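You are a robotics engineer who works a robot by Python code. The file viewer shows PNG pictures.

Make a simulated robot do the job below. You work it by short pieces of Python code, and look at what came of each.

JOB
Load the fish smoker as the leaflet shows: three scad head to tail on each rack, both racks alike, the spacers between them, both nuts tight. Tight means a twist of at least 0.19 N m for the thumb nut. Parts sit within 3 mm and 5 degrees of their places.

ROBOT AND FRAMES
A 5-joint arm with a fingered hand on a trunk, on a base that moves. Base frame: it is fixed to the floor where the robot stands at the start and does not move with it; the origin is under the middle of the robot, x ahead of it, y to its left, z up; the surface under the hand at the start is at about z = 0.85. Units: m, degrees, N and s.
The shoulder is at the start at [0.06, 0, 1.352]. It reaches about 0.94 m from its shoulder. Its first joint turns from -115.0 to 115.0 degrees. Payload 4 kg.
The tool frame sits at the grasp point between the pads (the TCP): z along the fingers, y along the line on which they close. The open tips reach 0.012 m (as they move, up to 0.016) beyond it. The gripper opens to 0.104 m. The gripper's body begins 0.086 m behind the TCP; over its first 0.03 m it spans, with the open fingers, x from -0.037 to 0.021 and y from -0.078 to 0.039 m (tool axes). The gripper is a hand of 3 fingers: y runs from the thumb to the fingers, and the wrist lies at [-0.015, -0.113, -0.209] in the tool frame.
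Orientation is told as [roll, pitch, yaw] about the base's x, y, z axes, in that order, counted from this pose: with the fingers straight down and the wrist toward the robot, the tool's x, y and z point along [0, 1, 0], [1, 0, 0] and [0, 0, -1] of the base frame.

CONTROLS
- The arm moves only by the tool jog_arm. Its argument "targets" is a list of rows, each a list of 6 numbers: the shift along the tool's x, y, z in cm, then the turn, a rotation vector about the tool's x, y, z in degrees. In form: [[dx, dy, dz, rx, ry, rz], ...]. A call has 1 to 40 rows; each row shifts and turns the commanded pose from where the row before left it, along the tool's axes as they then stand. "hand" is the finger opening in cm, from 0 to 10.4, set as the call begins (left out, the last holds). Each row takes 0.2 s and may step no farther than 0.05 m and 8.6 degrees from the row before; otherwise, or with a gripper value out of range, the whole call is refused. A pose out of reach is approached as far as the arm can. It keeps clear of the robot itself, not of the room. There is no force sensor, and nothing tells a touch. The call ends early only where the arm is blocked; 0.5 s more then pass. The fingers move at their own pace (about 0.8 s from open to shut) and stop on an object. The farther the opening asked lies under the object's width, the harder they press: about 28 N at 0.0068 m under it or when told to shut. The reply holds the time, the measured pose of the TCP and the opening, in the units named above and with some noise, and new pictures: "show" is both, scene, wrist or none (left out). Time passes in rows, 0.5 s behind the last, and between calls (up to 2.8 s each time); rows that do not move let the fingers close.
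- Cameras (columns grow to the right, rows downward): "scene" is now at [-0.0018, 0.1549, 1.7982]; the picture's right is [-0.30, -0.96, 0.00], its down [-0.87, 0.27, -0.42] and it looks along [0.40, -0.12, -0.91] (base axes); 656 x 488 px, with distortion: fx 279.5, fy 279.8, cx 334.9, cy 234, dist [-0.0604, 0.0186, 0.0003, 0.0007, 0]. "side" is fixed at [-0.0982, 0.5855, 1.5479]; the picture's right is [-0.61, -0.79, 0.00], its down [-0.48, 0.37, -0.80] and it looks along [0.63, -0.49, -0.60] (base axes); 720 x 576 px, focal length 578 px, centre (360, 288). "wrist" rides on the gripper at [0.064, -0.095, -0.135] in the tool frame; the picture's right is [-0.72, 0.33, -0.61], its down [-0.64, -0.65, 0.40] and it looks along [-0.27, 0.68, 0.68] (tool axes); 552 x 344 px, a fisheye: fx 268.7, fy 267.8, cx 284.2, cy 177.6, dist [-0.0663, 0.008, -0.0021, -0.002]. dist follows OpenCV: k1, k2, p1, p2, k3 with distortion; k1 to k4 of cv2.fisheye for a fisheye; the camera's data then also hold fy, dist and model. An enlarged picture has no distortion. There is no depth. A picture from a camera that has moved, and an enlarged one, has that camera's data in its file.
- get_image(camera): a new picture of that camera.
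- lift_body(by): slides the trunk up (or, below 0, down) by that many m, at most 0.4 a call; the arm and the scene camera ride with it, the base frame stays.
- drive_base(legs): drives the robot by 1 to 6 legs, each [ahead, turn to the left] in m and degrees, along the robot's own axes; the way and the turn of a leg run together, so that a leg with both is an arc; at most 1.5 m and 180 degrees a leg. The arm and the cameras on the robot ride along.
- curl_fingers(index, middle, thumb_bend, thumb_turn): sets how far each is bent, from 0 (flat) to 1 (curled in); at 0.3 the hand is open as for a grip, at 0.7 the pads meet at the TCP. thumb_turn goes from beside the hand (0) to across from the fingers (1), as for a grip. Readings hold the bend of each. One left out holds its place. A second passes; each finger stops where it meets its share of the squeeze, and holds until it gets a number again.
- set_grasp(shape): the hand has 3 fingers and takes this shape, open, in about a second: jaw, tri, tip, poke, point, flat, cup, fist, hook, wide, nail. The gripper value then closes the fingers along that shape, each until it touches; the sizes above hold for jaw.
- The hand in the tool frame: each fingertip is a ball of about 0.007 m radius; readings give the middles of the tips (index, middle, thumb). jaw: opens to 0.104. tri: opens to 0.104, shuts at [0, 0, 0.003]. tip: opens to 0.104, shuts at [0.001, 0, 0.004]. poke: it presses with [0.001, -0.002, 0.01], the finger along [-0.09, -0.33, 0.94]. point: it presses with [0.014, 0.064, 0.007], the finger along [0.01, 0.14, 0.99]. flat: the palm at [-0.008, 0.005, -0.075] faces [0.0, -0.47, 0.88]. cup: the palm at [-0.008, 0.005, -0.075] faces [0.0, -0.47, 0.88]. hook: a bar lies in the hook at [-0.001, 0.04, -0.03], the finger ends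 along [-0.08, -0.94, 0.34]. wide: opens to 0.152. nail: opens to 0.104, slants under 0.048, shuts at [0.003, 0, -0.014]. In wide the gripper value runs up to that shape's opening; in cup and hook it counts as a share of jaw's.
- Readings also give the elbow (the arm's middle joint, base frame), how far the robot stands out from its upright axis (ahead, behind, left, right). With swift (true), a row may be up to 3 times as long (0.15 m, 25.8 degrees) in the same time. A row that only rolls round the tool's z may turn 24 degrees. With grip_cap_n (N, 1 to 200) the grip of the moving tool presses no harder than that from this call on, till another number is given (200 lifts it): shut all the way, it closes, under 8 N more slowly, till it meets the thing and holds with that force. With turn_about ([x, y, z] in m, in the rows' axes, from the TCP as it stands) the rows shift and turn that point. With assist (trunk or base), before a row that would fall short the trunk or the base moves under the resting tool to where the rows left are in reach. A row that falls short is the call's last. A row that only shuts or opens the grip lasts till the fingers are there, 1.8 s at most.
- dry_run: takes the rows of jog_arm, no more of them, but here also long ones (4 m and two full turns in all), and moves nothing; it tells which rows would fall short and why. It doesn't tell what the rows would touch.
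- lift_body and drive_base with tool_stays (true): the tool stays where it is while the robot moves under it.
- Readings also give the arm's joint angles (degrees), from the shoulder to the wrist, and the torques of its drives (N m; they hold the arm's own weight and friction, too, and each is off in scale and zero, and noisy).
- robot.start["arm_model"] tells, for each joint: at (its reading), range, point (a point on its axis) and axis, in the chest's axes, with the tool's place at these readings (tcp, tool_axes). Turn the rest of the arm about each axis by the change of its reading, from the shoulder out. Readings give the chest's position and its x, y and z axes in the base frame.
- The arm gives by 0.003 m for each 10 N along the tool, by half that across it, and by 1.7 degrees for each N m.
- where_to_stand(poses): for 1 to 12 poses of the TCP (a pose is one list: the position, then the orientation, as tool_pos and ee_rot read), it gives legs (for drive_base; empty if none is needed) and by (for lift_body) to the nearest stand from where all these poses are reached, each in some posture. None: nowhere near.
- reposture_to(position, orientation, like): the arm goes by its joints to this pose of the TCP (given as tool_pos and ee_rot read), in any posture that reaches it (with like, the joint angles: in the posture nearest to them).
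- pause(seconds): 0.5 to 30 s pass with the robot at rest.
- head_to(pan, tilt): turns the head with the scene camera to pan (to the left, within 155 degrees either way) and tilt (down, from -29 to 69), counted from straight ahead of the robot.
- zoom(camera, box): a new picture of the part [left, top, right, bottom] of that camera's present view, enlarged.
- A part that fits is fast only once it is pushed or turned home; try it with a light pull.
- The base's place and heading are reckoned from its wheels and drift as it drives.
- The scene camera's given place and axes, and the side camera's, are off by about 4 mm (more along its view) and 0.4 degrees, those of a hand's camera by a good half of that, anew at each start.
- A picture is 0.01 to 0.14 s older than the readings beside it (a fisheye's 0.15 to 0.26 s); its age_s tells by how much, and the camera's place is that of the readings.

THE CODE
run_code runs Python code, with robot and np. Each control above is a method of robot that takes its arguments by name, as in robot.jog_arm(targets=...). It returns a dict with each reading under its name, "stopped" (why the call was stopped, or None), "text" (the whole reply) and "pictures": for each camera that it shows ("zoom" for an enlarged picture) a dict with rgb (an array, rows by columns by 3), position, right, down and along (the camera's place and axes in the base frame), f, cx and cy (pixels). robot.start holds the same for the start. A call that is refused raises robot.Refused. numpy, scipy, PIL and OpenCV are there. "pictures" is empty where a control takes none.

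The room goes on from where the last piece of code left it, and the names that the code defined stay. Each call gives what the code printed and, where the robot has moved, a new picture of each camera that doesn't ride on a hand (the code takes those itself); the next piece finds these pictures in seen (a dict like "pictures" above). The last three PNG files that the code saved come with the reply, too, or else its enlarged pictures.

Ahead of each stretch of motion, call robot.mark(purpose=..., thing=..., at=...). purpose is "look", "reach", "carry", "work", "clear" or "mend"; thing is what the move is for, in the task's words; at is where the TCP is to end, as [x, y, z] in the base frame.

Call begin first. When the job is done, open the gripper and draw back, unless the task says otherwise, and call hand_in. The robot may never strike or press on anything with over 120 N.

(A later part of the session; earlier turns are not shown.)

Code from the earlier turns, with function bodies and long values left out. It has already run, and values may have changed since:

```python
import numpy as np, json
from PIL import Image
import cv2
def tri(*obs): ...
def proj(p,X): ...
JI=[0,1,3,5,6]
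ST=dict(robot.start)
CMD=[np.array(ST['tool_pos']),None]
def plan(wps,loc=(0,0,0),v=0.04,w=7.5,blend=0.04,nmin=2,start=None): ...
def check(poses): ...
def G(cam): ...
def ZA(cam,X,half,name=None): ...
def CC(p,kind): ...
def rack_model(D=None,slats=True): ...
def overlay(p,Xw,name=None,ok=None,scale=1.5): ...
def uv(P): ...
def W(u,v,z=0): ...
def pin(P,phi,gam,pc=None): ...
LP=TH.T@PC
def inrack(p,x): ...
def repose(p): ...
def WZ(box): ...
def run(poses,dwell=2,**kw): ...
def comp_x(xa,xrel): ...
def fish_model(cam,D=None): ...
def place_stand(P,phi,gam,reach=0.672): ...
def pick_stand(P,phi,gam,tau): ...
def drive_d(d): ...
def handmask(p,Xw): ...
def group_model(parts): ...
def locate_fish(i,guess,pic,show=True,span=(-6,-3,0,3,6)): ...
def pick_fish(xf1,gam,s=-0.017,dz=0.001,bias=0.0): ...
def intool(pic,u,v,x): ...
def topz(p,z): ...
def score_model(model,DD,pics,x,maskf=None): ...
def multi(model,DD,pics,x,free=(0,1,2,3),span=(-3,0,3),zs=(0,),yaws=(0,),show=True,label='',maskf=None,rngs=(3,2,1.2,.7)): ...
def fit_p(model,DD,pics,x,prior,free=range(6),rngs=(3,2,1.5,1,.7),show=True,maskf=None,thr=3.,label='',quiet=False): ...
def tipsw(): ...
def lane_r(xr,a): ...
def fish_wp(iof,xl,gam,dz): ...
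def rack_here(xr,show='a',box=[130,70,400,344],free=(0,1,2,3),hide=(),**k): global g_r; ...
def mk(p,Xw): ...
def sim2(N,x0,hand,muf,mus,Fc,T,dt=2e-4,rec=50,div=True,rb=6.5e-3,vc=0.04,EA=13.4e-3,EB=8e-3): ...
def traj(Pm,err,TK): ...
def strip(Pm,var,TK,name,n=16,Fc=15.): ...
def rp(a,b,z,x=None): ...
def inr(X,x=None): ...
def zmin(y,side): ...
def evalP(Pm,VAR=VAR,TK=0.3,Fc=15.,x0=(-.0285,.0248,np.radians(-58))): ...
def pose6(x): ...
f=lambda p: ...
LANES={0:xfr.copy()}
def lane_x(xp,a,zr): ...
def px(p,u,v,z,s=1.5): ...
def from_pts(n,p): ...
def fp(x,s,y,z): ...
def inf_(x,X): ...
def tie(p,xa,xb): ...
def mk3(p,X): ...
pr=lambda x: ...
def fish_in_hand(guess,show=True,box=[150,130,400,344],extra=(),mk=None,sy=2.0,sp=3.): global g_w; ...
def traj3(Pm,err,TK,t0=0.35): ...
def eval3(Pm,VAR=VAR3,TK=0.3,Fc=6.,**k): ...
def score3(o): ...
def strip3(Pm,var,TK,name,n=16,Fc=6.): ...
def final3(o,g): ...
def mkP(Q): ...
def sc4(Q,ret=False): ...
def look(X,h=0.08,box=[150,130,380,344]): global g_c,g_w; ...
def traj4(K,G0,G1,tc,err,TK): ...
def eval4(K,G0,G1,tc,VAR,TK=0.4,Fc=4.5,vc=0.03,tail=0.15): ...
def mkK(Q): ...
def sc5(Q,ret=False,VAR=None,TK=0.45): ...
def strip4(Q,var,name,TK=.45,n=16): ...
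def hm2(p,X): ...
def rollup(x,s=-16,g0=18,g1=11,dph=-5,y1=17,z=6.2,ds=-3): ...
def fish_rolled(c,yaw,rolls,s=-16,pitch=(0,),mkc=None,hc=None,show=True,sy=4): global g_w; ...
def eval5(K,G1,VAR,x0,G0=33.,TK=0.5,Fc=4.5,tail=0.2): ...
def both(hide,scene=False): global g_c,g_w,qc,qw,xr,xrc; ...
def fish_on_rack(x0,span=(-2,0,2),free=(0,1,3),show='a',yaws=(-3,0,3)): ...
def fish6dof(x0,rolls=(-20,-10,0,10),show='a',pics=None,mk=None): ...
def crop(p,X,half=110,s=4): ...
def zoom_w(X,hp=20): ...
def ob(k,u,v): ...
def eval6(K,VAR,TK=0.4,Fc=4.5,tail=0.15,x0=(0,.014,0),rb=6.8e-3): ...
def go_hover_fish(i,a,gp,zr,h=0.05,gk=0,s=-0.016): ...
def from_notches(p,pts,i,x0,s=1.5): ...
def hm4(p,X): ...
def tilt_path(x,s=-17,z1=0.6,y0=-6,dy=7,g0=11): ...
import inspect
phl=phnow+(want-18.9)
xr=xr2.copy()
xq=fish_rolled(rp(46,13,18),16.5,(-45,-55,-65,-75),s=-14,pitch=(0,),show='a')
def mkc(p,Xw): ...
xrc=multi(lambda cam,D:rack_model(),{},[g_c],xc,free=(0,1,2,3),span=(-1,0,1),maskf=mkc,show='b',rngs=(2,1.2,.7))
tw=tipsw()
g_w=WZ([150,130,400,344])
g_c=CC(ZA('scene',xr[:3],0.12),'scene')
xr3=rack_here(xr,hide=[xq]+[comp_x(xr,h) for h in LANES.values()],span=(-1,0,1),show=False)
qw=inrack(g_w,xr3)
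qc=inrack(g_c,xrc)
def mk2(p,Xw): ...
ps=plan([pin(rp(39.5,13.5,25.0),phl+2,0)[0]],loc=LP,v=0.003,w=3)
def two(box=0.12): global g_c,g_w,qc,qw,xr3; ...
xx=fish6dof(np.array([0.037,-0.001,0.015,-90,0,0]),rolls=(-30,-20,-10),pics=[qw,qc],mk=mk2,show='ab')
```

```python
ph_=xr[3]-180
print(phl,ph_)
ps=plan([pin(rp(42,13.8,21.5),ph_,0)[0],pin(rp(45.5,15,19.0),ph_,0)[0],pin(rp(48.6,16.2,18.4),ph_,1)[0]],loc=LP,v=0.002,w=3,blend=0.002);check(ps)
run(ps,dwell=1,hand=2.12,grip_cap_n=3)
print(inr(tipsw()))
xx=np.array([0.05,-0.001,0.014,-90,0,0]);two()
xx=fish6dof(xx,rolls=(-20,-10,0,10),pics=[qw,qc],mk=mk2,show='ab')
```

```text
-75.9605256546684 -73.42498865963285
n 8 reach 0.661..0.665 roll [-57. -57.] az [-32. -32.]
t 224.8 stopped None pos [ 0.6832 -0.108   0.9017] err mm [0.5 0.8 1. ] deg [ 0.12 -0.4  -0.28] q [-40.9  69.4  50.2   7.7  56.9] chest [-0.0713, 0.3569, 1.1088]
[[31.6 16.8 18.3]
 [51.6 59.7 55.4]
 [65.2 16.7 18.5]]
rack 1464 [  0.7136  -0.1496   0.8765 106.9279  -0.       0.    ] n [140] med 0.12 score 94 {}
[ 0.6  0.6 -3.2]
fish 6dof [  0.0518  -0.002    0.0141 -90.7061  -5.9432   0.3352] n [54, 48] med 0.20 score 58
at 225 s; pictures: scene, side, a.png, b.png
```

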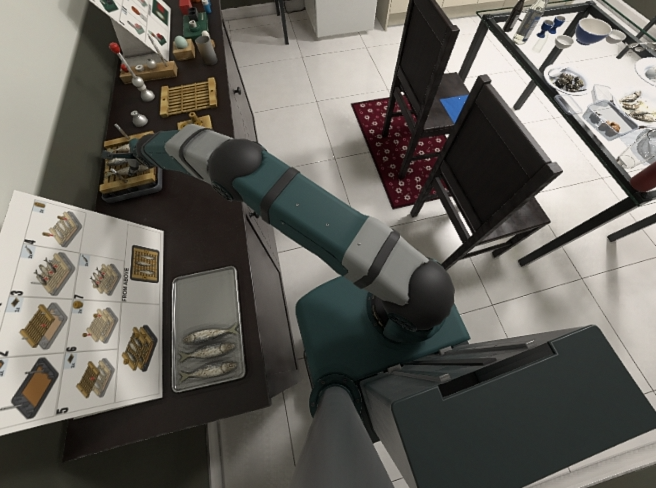

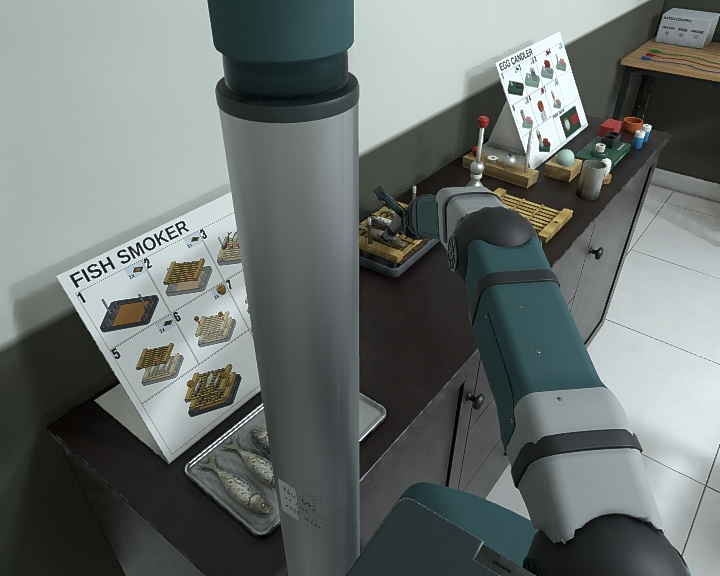

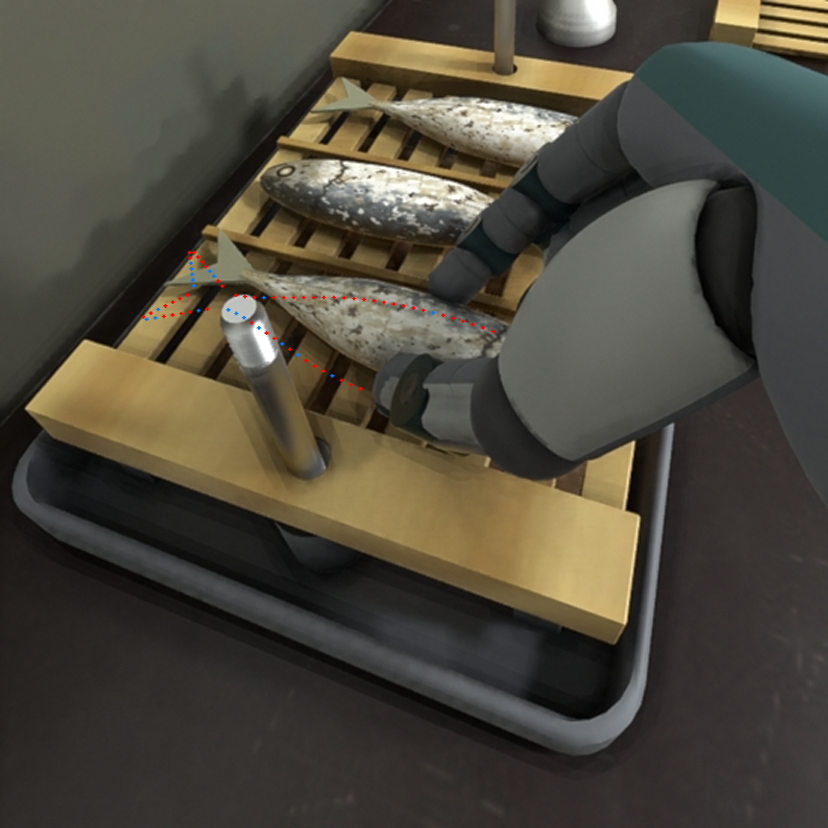

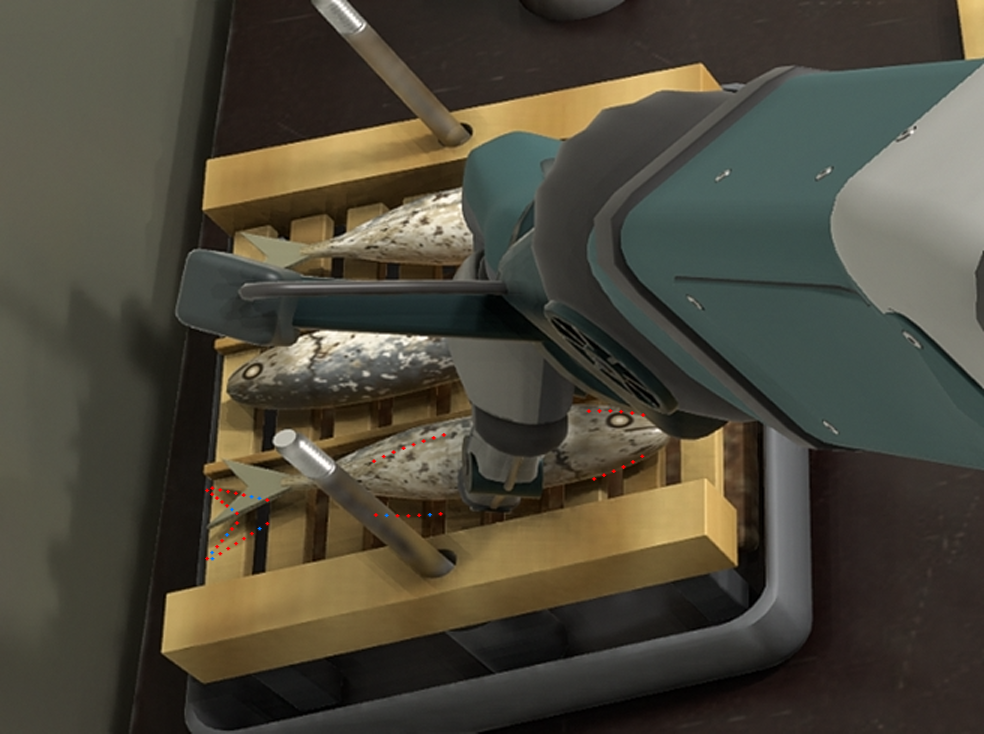

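```python
for a,b in zip([(220,228),(166,284)],[(226*0.933,461*0.933),(208*0.933,528*0.933)]):
    X,e=tri((qw,a[0]/1.5,a[1]/1.5),(qc,b[0]/1.4,b[1]/1.4));print(np.round(1000*X,1),round(e*1000,1))
xx=fish6dof(np.array([0.044,0.003,0.014,-94,0,0]),rolls=(-10,0,10),pics=[qw,qc],mk=mk2,show='ab')
print(inr(tipsw(),xr3),np.array(ST['joint torques'])[JI])
```

```text
[ 23.6 -67.8   9.7] 0.5
[ 50.  -69.8  11.1] 0.2
fish 6dof [  0.0445  -0.0008   0.0139 -94.6438   0.8216   0.1315] n [70, 50] med 0.17 score 75
[[31.1 16.  21.4]
 [51.3 58.8 58.6]
 [64.7 15.7 21.7]] [  0.29 -21.78  -6.87  -0.21  -0.18]
at 225 s; pictures: a.png, b.png
```

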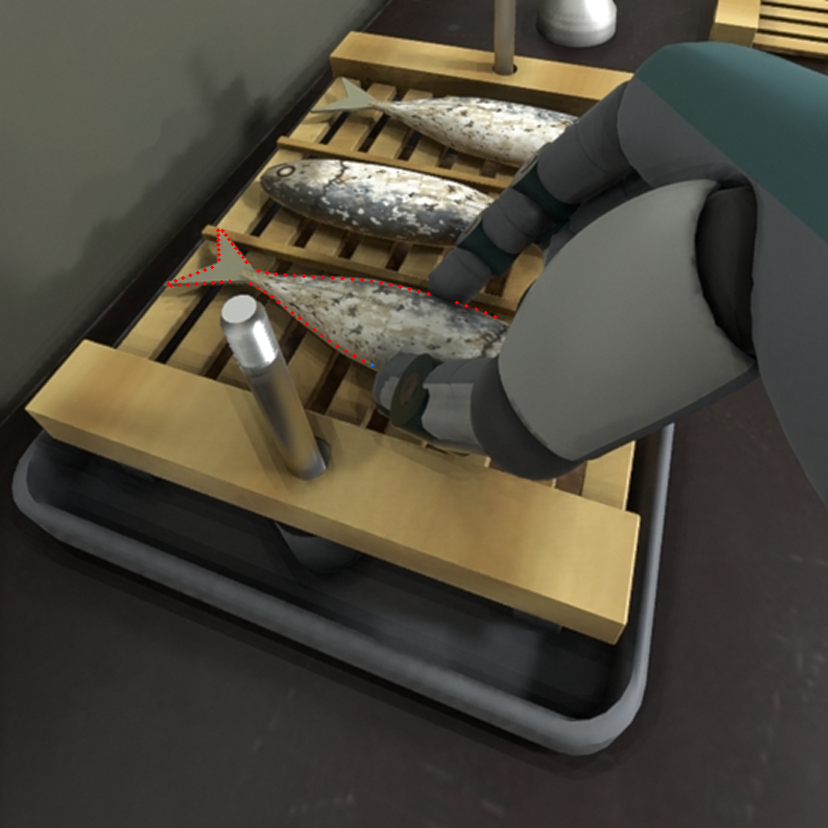

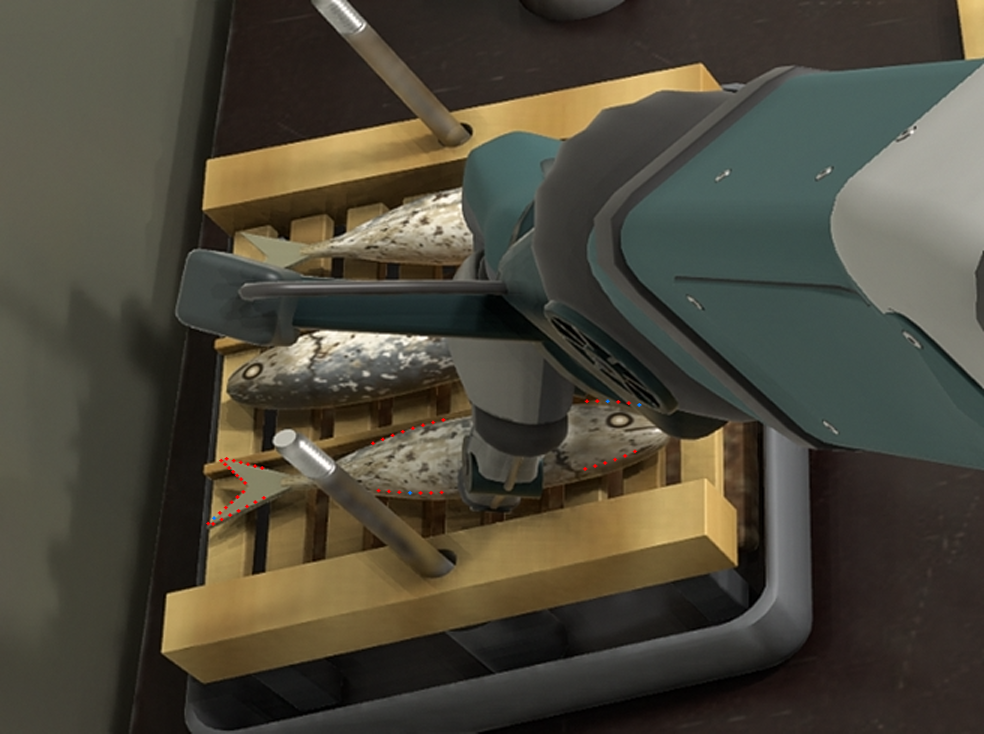

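```python
ps=plan([pin(rp(45.6,15.5,18.3),ph_-2,0)[0]],loc=LP,v=0.002,w=3);check(ps)
run(ps,dwell=1,hand=2.75,grip_cap_n=3)
print(inr(tipsw()));two();print(inr(tipsw(),xr3))
xx=fish6dof(xx,rolls=(0,),pics=[qw,qc],mk=mk2,show='a')
```

```text
n 4 reach 0.654..0.660 roll [-57. -60.] az [-32. -32.]
t 226.0 stopped None pos [ 0.6844 -0.1108  0.8992] err mm [ 0.4  0.6 -1.2] deg [-0.26  0.18  0.32] q [-40.8  69.1  53.5   1.1  59.5] chest [-0.0712, 0.3569, 1.1088]
[[26.6 16.2 18.7]
 [50.8 61.6 51.7]
 [65.1 15.9 18.1]]
rack 1393 [  0.7144  -0.1512   0.8793 106.3825  -0.       0.    ] n [129] med 0.12 score 90 {}
[-1.1  0.3 -0.4]
[[27.7 16.1 19.1]
 [51.7 61.5 52.1]
 [66.2 15.9 18.6]]
fish 6dof [  0.0449  -0.0011   0.0142 -96.3536  -8.4755   0.5289] n [69, 50] med 0.17 score 77
at 226 s; pictures: scene, side, a.png
```

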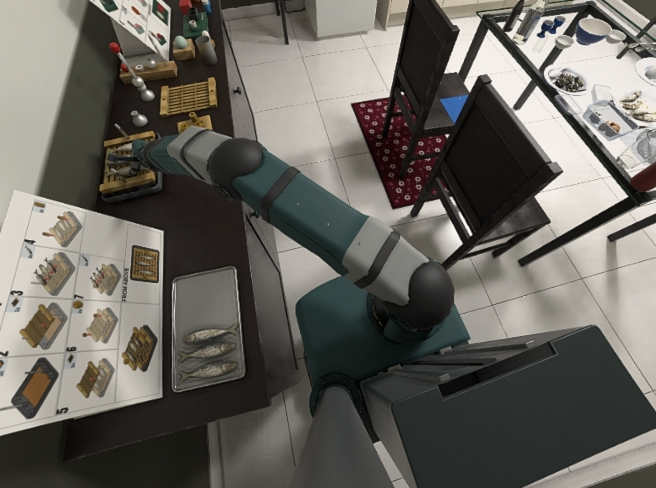

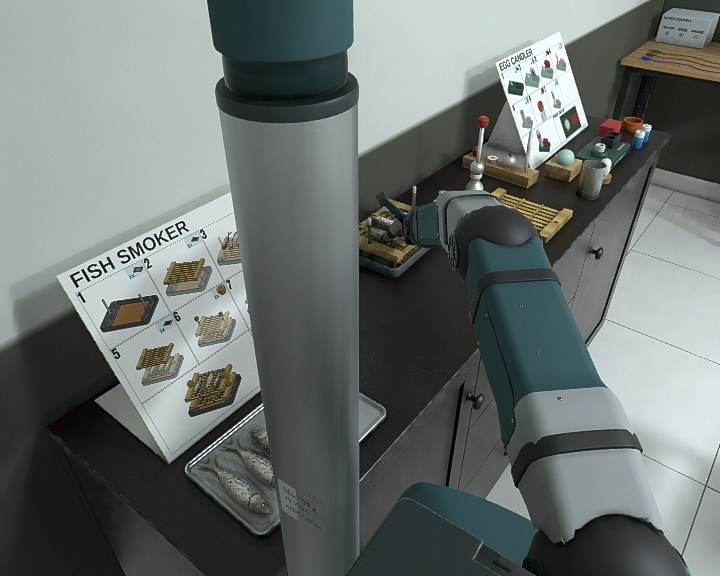

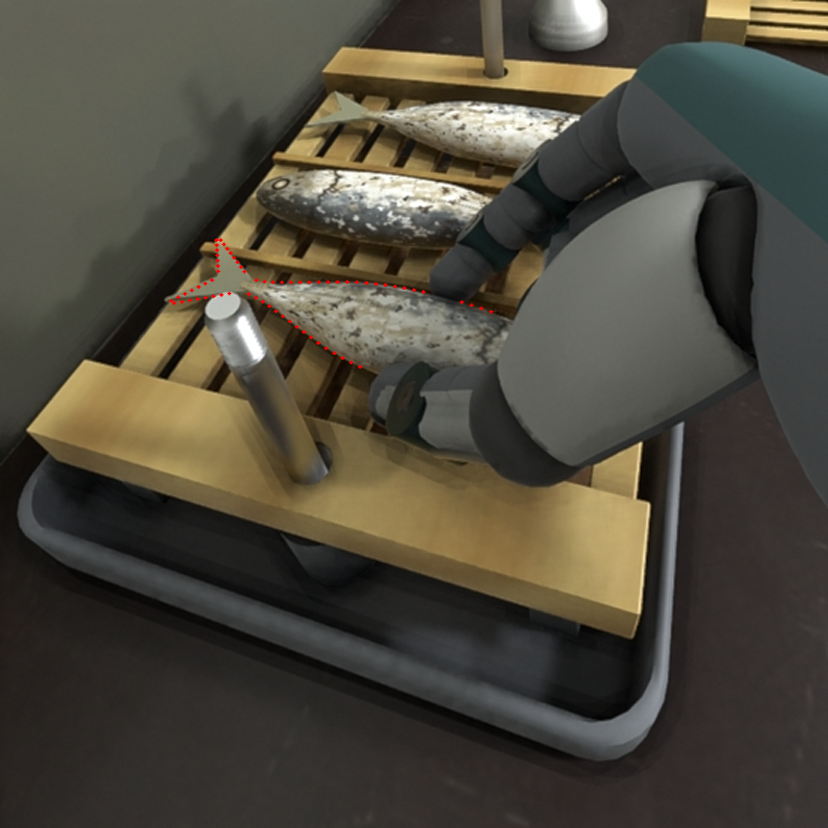

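```python
ps=plan([pin(rp(49.2,16.3,18.0),ph_+4,0)[0]],loc=LP,v=0.0015,w=2.0);check(ps)
run([CMD[:2] if False else (CMD[0],CMD[1])]+ps,dwell=1,hand=2.15,grip_cap_n=3)
two();print(inr(tipsw(),xr3))
xx=fish6dof(np.array([0.049,-0.0005,0.014,-92,0,0]),rolls=(-10,0,10),pics=[qw,qc],mk=mk2,show='ab')
```

```text
n 8 reach 0.655..0.670 roll [-59. -50.] az [-32. -32.]
t 228.2 stopped None pos [ 0.6835 -0.1085  0.9018] err mm [ 0.8 -0.3  1.3] deg [ 0.28 -0.18 -0.28] q [-41.   70.8  45.5  13.9  50.6] chest [-0.0713, 0.3568, 1.1088]
rack 1266 [  0.7144  -0.1498   0.8792 106.9553  -0.       0.    ] n [126] med 0.13 score 84 {}
[ 0.2 -0.1 -0.5]
[[30.2 14.9 18.9]
 [50.2 56.  59.5]
 [65.7 17.8 20. ]]
fish 6dof [  0.0479   0.0005   0.0141 -90.4352  -6.2827  -0.3857] n [68, 50] med 0.15 score 77
at 228 s; pictures: scene, side, a.png, b.png
```

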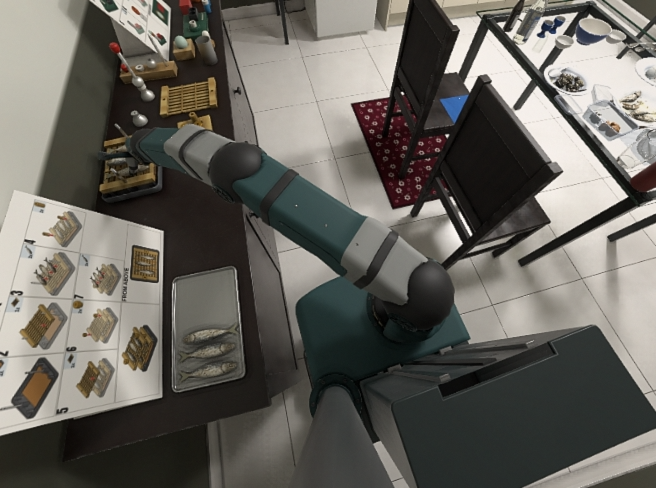

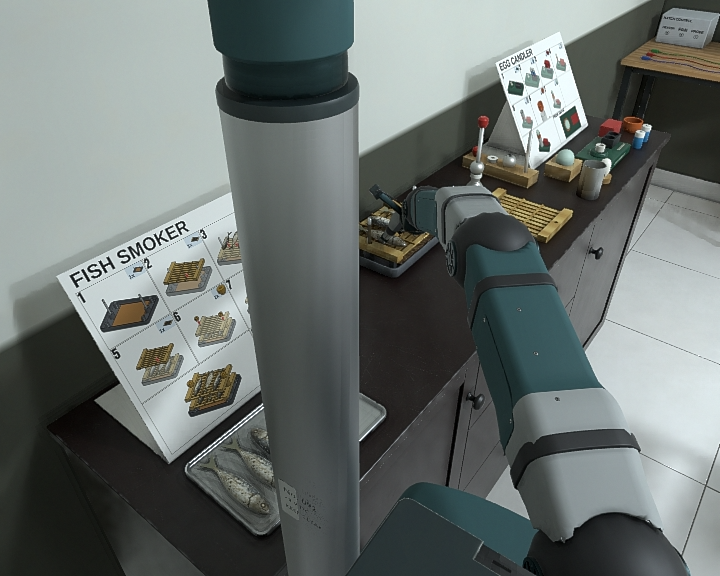

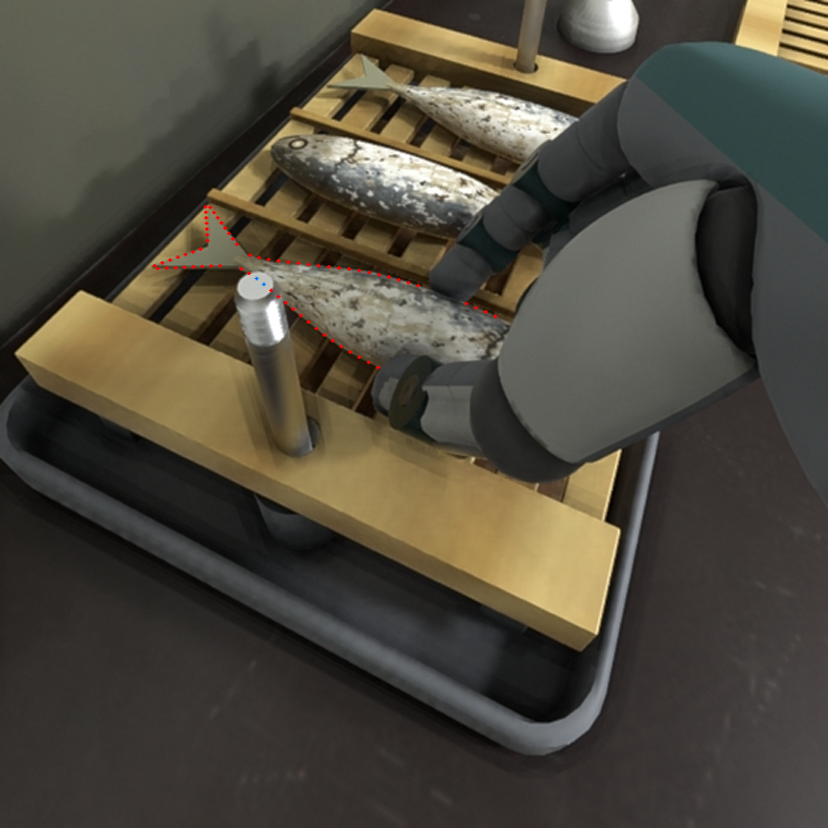

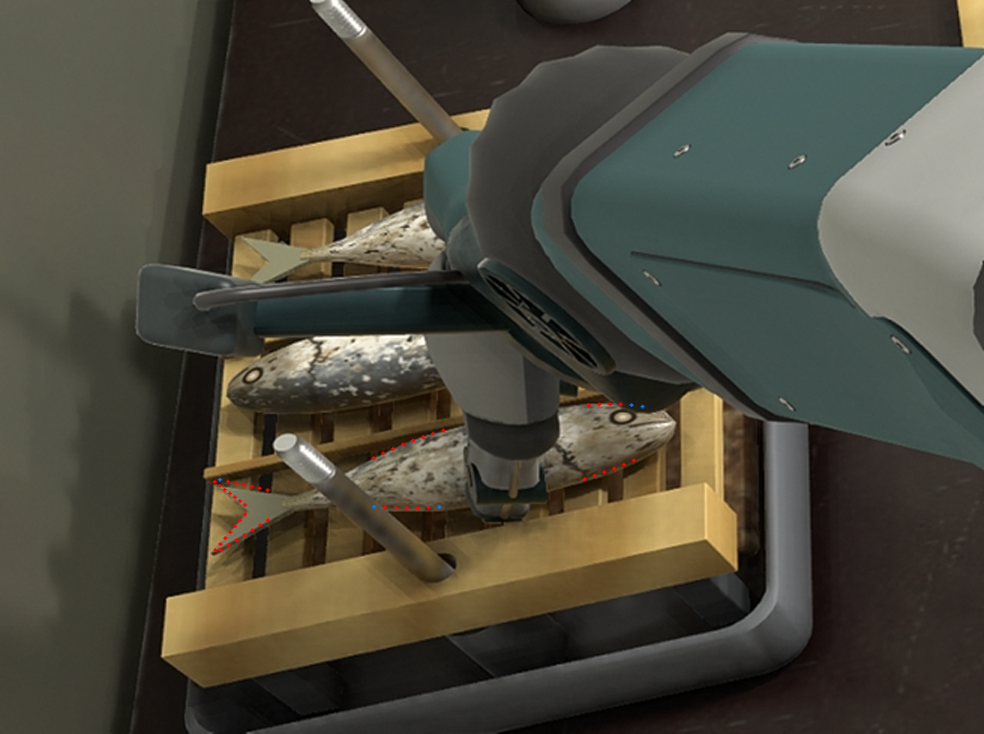

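```python
ps=plan([pin(rp(51.6,16.1,18.6),ph_+4,1)[0]],loc=LP,v=0.0015,w=2.0);check(ps)
run(ps,dwell=1)
two();print(inr(tipsw(),xr3))
def refit_scene():
    global xrc,qc
    xrc=multi(lambda cam,D:rack_model(),{},[g_c],xrc,free=(0,1,3),span=(-1,0,1),maskf=mkc,show=False,rngs=(2,1.2,.7));qc=inrack(g_c,xrc)
refit_scene()
xx=fish6dof(np.array([0.0495,-0.0005,0.014,-90,0,0]),rolls=(-10,0,10),pics=[qw,qc],mk=mk2,show='ab')
```

```text
n 4 reach 0.670..0.671 roll [-50. -50.] az [-31. -31.]
t 229.5 stopped None pos [ 0.6827 -0.106   0.9023] err mm [ 0.4 -0.1  1.1] deg [ 0.18  0.1  -0.07] q [-41.1  71.3  43.8  16.4  50.5] chest [-0.0712, 0.3568, 1.1088]
rack 1364 [  0.7139  -0.1502   0.8794 106.7188  -0.       0.    ] n [132] med 0.12 score 88 {}
[-0.1  0.4 -0.3]
[[34.2 14.  18.2]
 [51.9 54.9 60.4]
 [69.5 18.3 20.6]]
 1192 [  0.7163  -0.1482   0.8809 106.6594   0.       0.    ] n [120] med 0.14 score 82 {}
fish 6dof [  0.0515   0.0004   0.0141 -89.5659   2.7308  -0.9804] n [66, 52] med 0.16 score 77
at 229 s; pictures: scene, side, a.png, b.png
```

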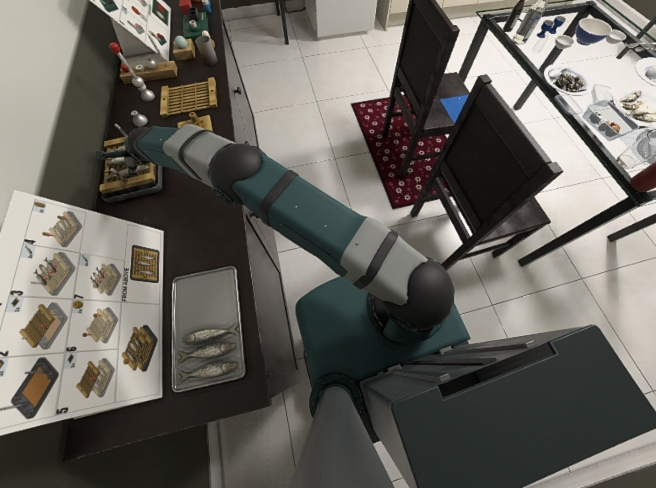

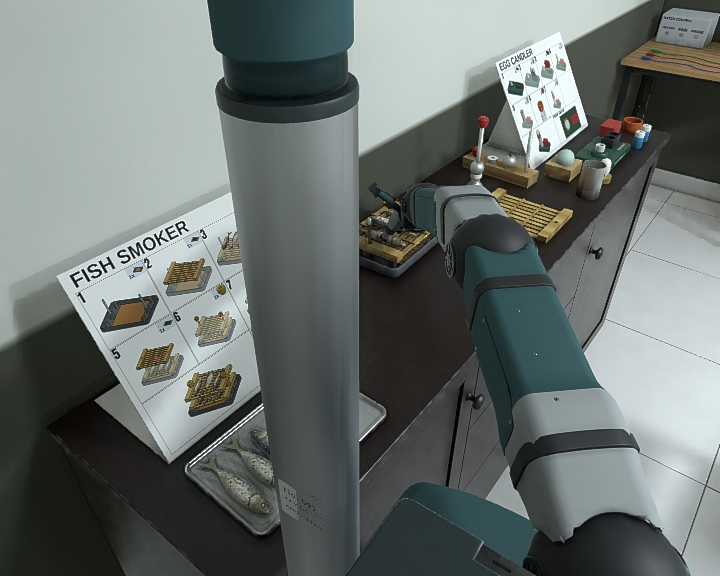

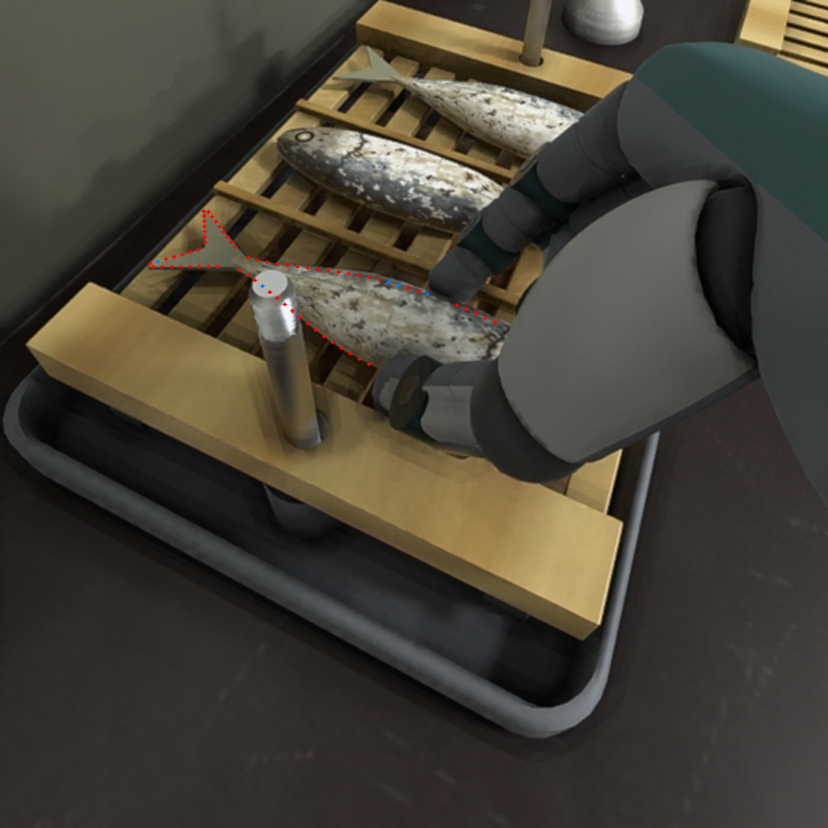

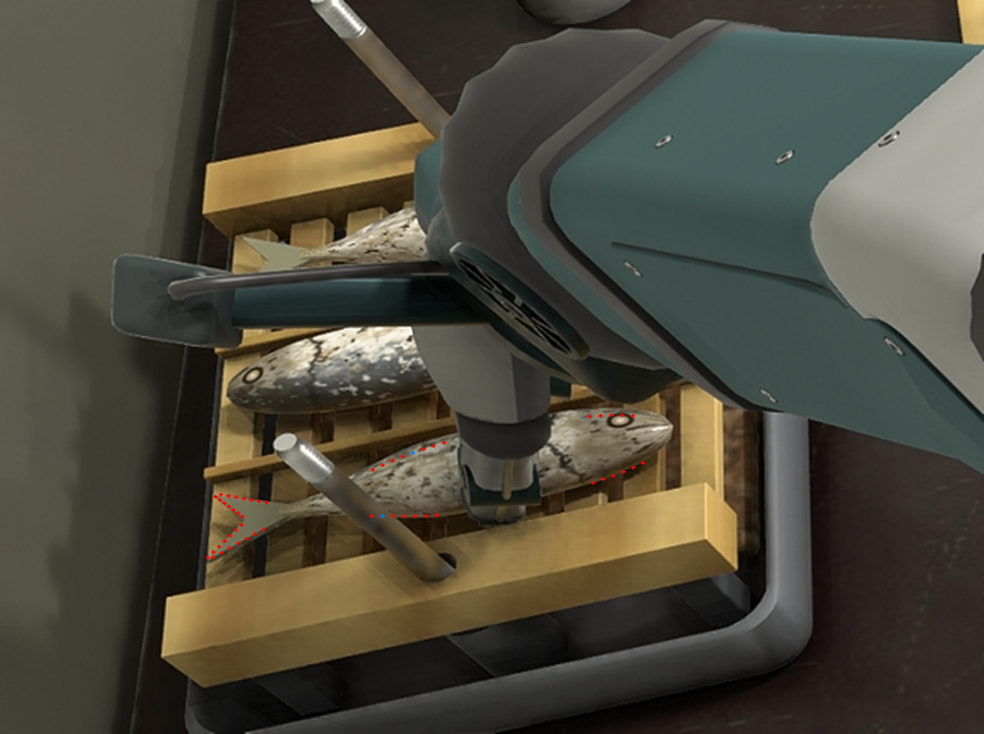

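```python
w1=pin(rp(51.0,16.1,30),ph_+4,1)[0];w2=pin(rp(45,45,62),ph_+4,1)[0];w3=pin(rp(20,130,90),ph_+4,1)[0]
robot.mark(purpose='clear',thing='scad',at=list(map(float,w3[0])))
ps=plan([w1],loc=LP,v=0.006);ps+=plan([w2,w3],loc=LP,v=0.03,start=ps[-1],blend=0.02);check(ps)
run([(CMD[0],CMD[1])]+ps,dwell=1,hand=2.55)
g_c=CC(ZA('scene',xr[:3],0.12),'scene');Image.fromarray(cv2.resize(g_c['rgb'],None,fx=1.4,fy=1.4,interpolation=cv2.INTER_CUBIC)).save('b.png')
g_s=CC(ZA('side',W(0.48,-0.42,0.87),0.08),'side');Image.fromarray(cv2.resize(g_s['rgb'],None,fx=1.3,fy=1.3,interpolation=cv2.INTER_CUBIC)).save('c.png')
g_w=repose(G('wrist'));Image.fromarray(cv2.resize(g_w['rgb'],None,fx=1.8,fy=1.8,interpolation=cv2.INTER_CUBIC)).save('a.png')
```

```text
n 11 reach 0.642..0.671 roll [-50. -40.] az [-31. -39.]
t 232.3 stopped None pos [ 0.5826 -0.1677  0.9729] err mm [-0.   0.8  0.1] deg [-0.11  0.    0.13] q [-33.7  55.5  59.   22.2  39.5] chest [-0.0712, 0.3567, 1.1088]
at 232 s; pictures: scene, side, b.png, c.png, a.png
```

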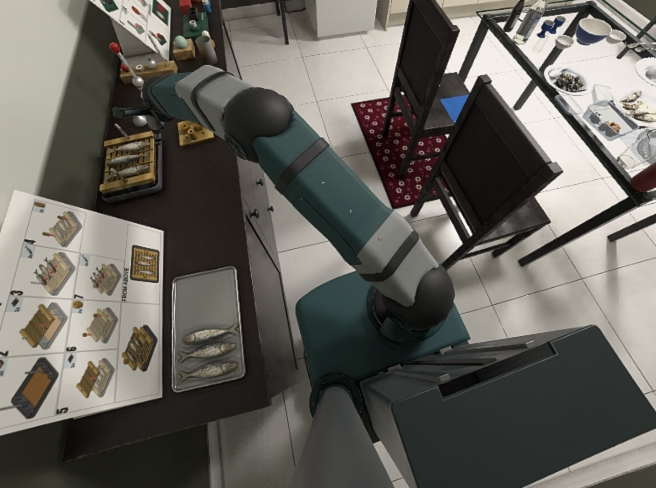

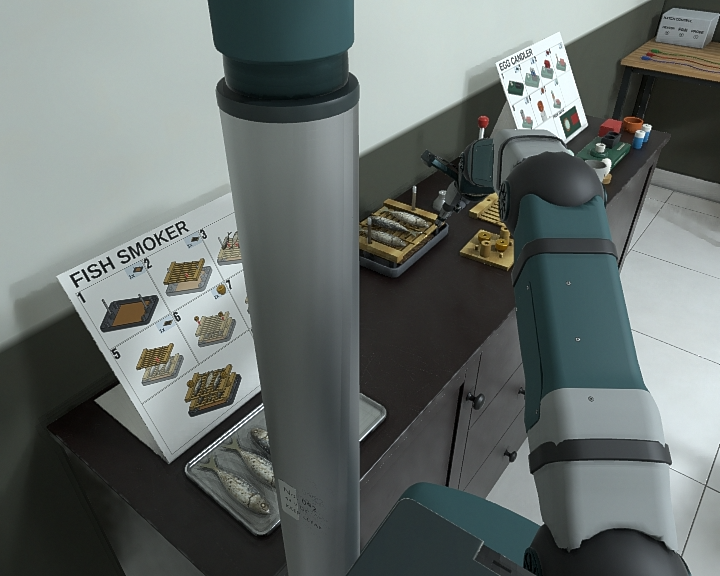

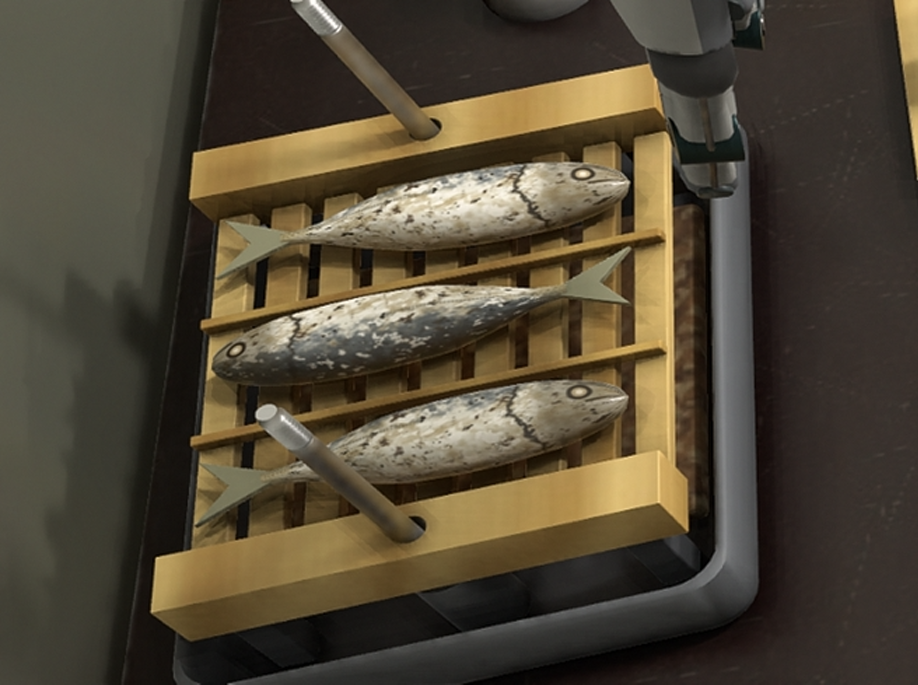

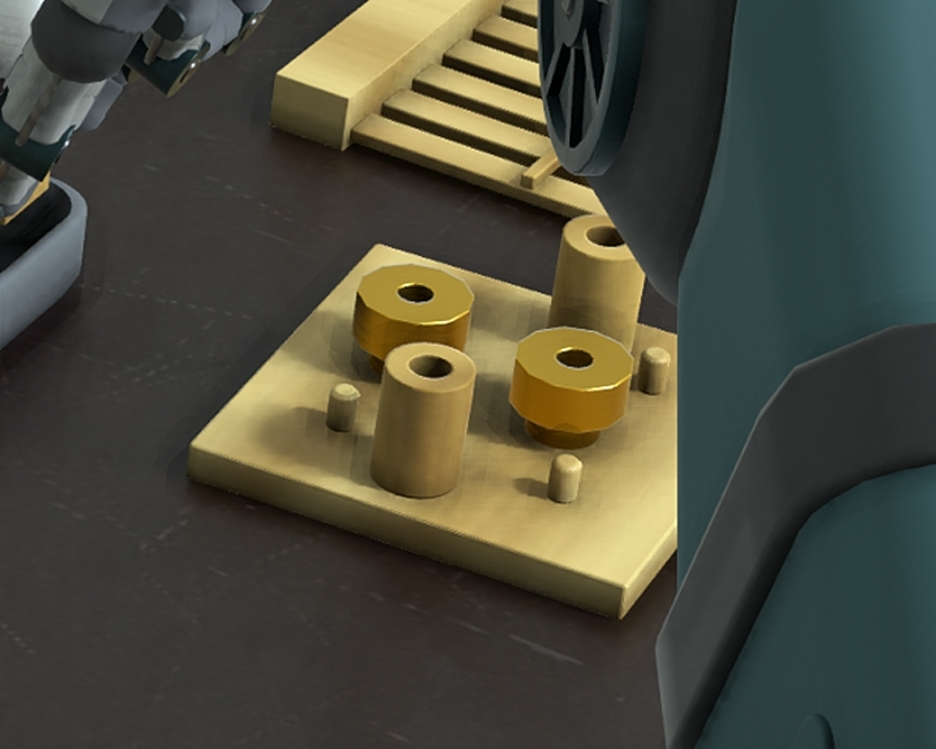

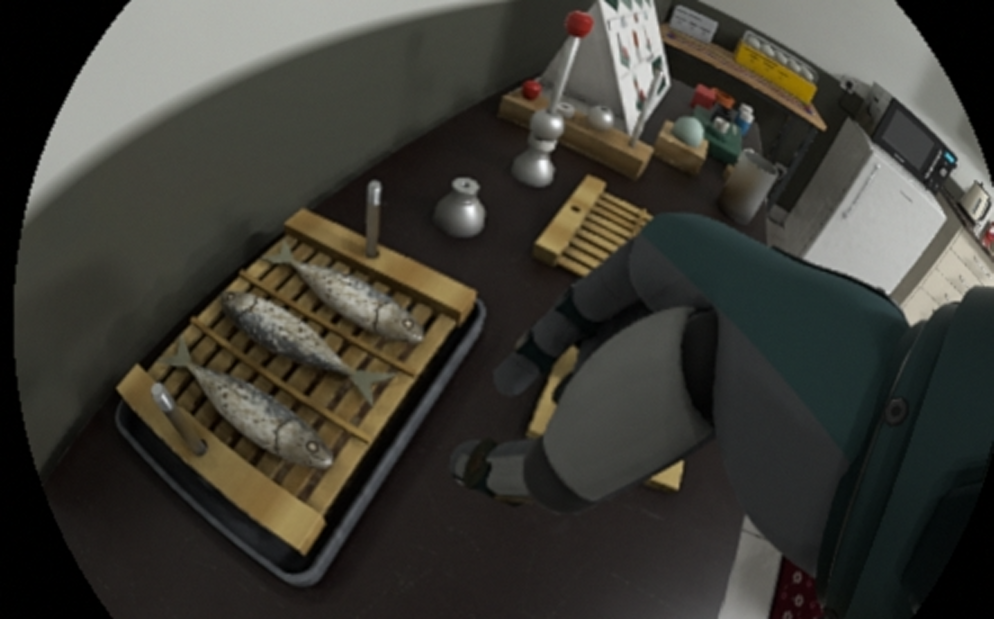

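```python
LANES[50]=xx.copy()
g_w=WZ([50,90,290,330])
hid=[comp_x(xr,h) for h in LANES.values()]
def mkfish(hid,hand=True):
    def mk(p,Xw):
        m=handmask(p,Xw) if hand else np.ones(len(Xw),bool)
        for x in hid:
            t,R=pose6(x);P=fish_model(R.T@(p['position']-t))[0];P=P[np.abs(P[:,2])<1];h=cv2.convexHull(proj(p,P@R.T+t).astype(np.float32))
            m&=np.array([cv2.pointPolygonTest(h,(float(a),float(b)),True)<-6 for a,b in proj(p,Xw)])
        return m
    return mk
xrw=multi(lambda cam,D:rack_model(),{},[g_w],xr,free=(0,1,2,3),span=(-2,0,2),maskf=mkfish(hid),show=False,rngs=(2,1.2,.7))
xrc=multi(lambda cam,D:rack_model(),{},[g_c],xrc,free=(0,1,2,3),span=(-1,0,1),maskf=mkfish(hid,False),show=False,rngs=(2,1.2,.7))
qw=inrack(g_w,xrw);qc=inrack(g_c,xrc)
allm=lambda p,X:np.ones(len(X),bool)
for k in (50,0,-50):
    LANES[k]=fish6dof(LANES[k],rolls=(-6,0,6),pics=[qw,qc],mk=allm,show=False)
for p,nm in((qw,'a'),(qc,'b')):
    P=np.vstack([fish_model(pose6(x)[1].T@(p['position']-x[:3]))[0]@pose6(x)[1].T+x[:3] for x in LANES.values()]);overlay(p,P[np.abs(P[:,2])<1],nm+'.png')
```

```text
1488 [  0.7114  -0.1531   0.8813 106.8093  -0.       0.    ] n [200] med 0.34 score 83 {}
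 2329 [  0.7158  -0.148    0.8813 106.667    0.       0.    ] n [213] med 0.15 score 144 {}
fish 6dof [  0.0509  -0.0002   0.0142 -88.6029  -9.8637  -0.599 ] n [105, 100] med 0.19 score 114
fish 6dof [-0.001  -0.0005  0.0142 91.8859  9.7385  0.3813] n [101, 108] med 0.17 score 125
fish 6dof [ -0.0483   0.0005   0.014  -92.437   -2.5501  -1.3279] n [103, 109] med 0.21 score 113
at 232 s; pictures: a.png, b.png
```

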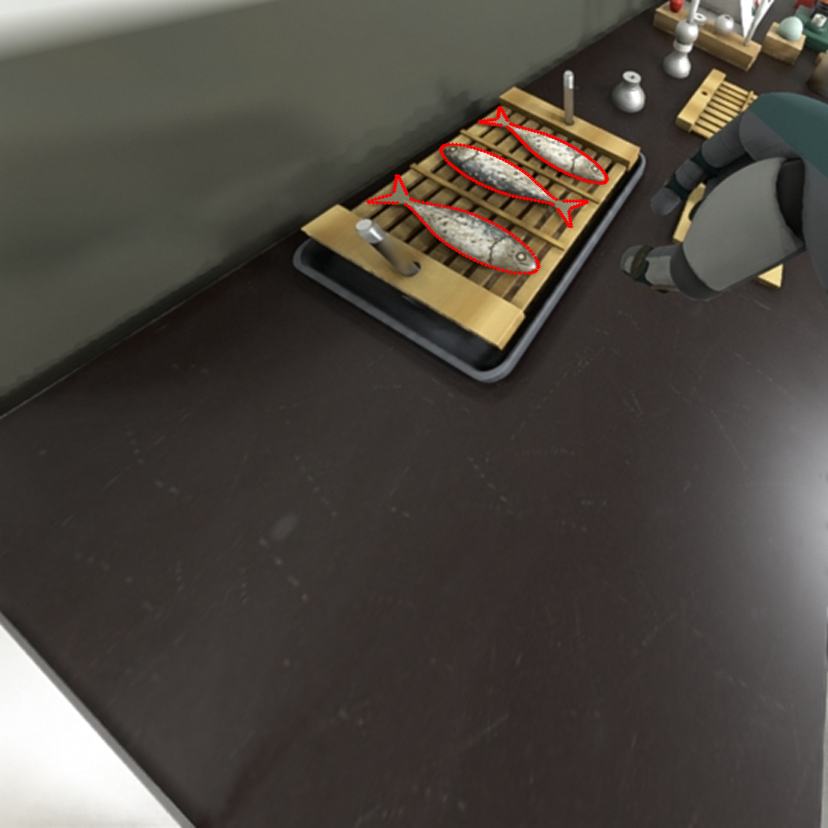

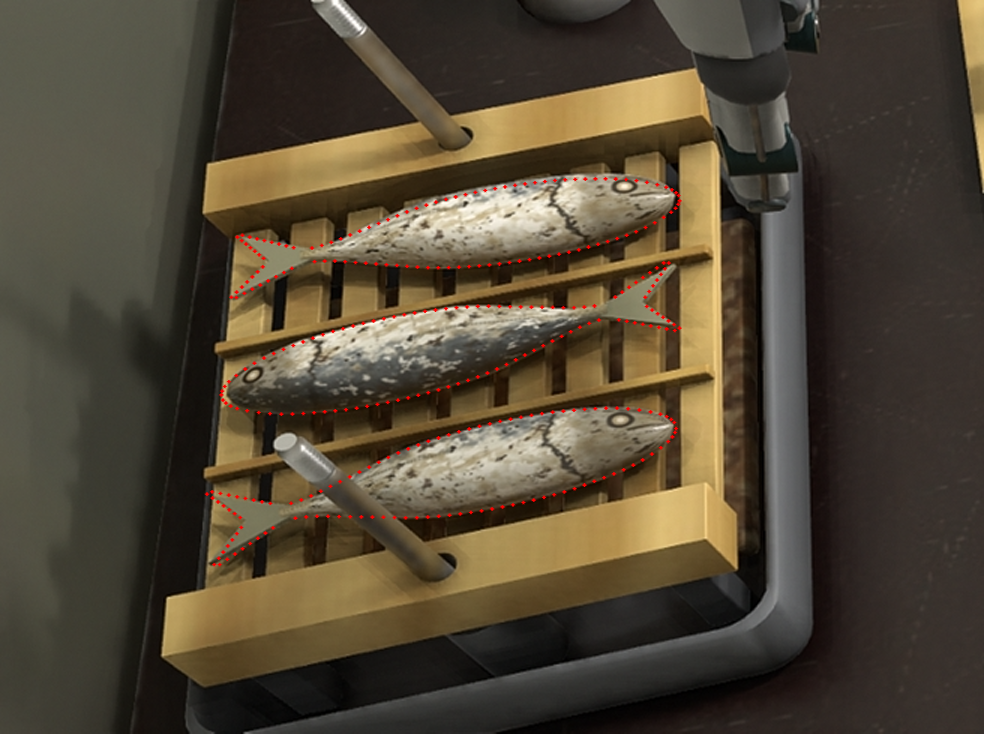

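```python
ims=[];crops={}
for k in (50,0,-50):
    X=fp(comp_x(xrc,LANES[k]),58,0,0)
    p=CC(ZA('scene',X,0.03),'scene');crops[k]=p
    print(k,p['rgb'].shape,p['f'])
    ims.append(p['rgb'])
Image.fromarray(np.hstack(ims)).save('a.png')
ims=[]
for k in (50,0,-50):
    X=fp(comp_x(xr,LANES[k]),58,0,0)
    p=CC(ZA('side',X,0.03),'side');crops[('s',k)]=p
    ims.append(p['rgb'])
Image.fromarray(np.hstack(ims)).save('b.png')
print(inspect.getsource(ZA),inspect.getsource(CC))
```

```text
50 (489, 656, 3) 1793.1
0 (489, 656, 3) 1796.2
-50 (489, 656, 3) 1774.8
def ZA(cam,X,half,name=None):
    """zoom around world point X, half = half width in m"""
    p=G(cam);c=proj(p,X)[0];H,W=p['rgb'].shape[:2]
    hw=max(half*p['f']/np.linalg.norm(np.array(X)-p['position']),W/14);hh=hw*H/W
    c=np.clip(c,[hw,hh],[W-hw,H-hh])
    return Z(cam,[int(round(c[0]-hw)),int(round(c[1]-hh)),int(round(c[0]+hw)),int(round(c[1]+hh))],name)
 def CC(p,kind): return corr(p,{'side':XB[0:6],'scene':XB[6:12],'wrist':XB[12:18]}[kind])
at 232 s; pictures: a.png
```

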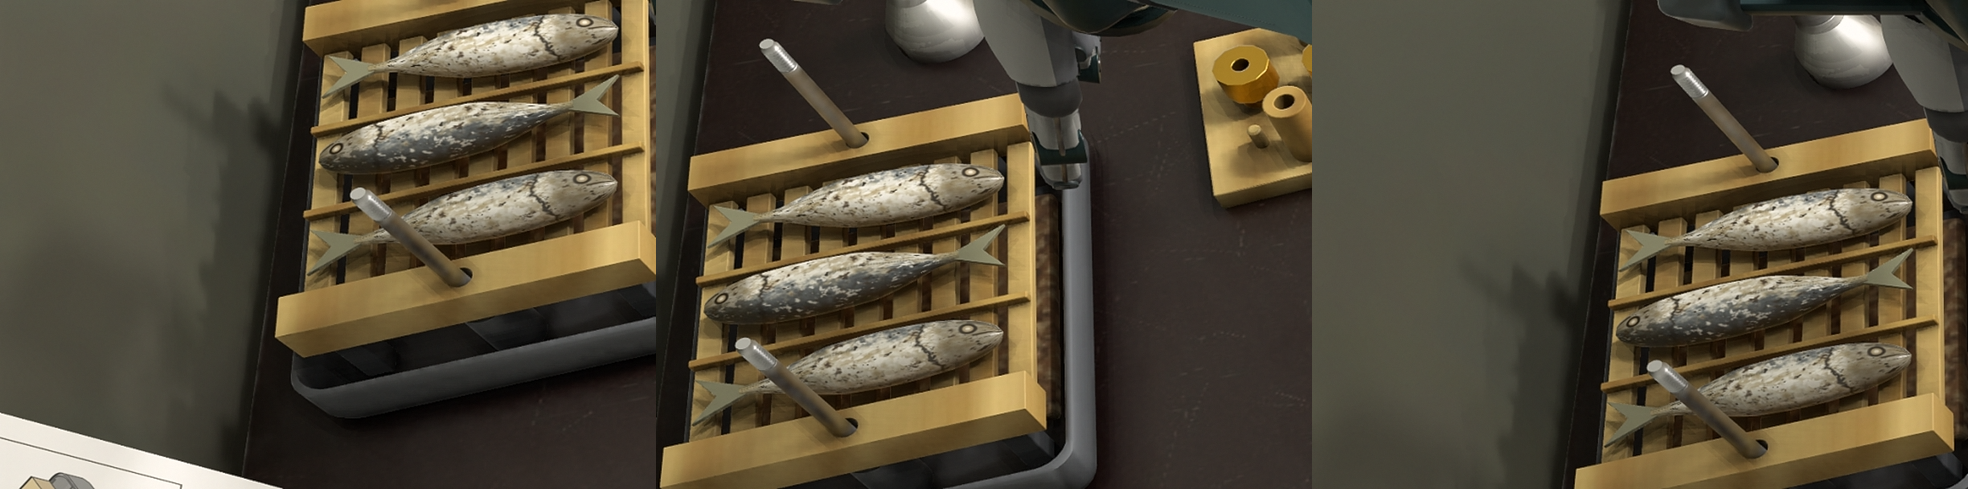

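```python
pw_full=repose(G('wrist'))
def wz_at(X,hw=46):
    c=proj(pw_full,X)[0];hh=hw*344/552
    return WZ([int(c[0]-hw),int(c[1]-hh),int(c[0]+hw),int(c[1]+hh)])
rows=[];info={}
for k in (50,0,-50):
    r=[]
    for kind,xk in(('w',xrw),('c',xrc),('s',xr)):
        X=fp(comp_x(xk,LANES[k]),60,0,0)
        p=wz_at(X) if kind=='w' else crops[k] if kind=='c' else crops[('s',k)]
        c=proj(p,X)[0];sc=p['f']/np.linalg.norm(X-p['position'])/1000;h=int(22*sc)
        x0,y0=int(c[0]-h),int(c[1]-h);M=np.array([[400/(2*h),0,-x0*400/(2*h)],[0,400/(2*h),-y0*400/(2*h)]])
        r.append(cv2.warpAffine(p['rgb'],M,(400,400),flags=cv2.INTER_CUBIC));info[(k,kind)]=(p,x0,y0,400/(2*h),xk)
    rows.append(np.hstack(r))
Image.fromarray(np.vstack(rows)).save('a.png')
```

```text
at 232 s; pictures: a.png
```

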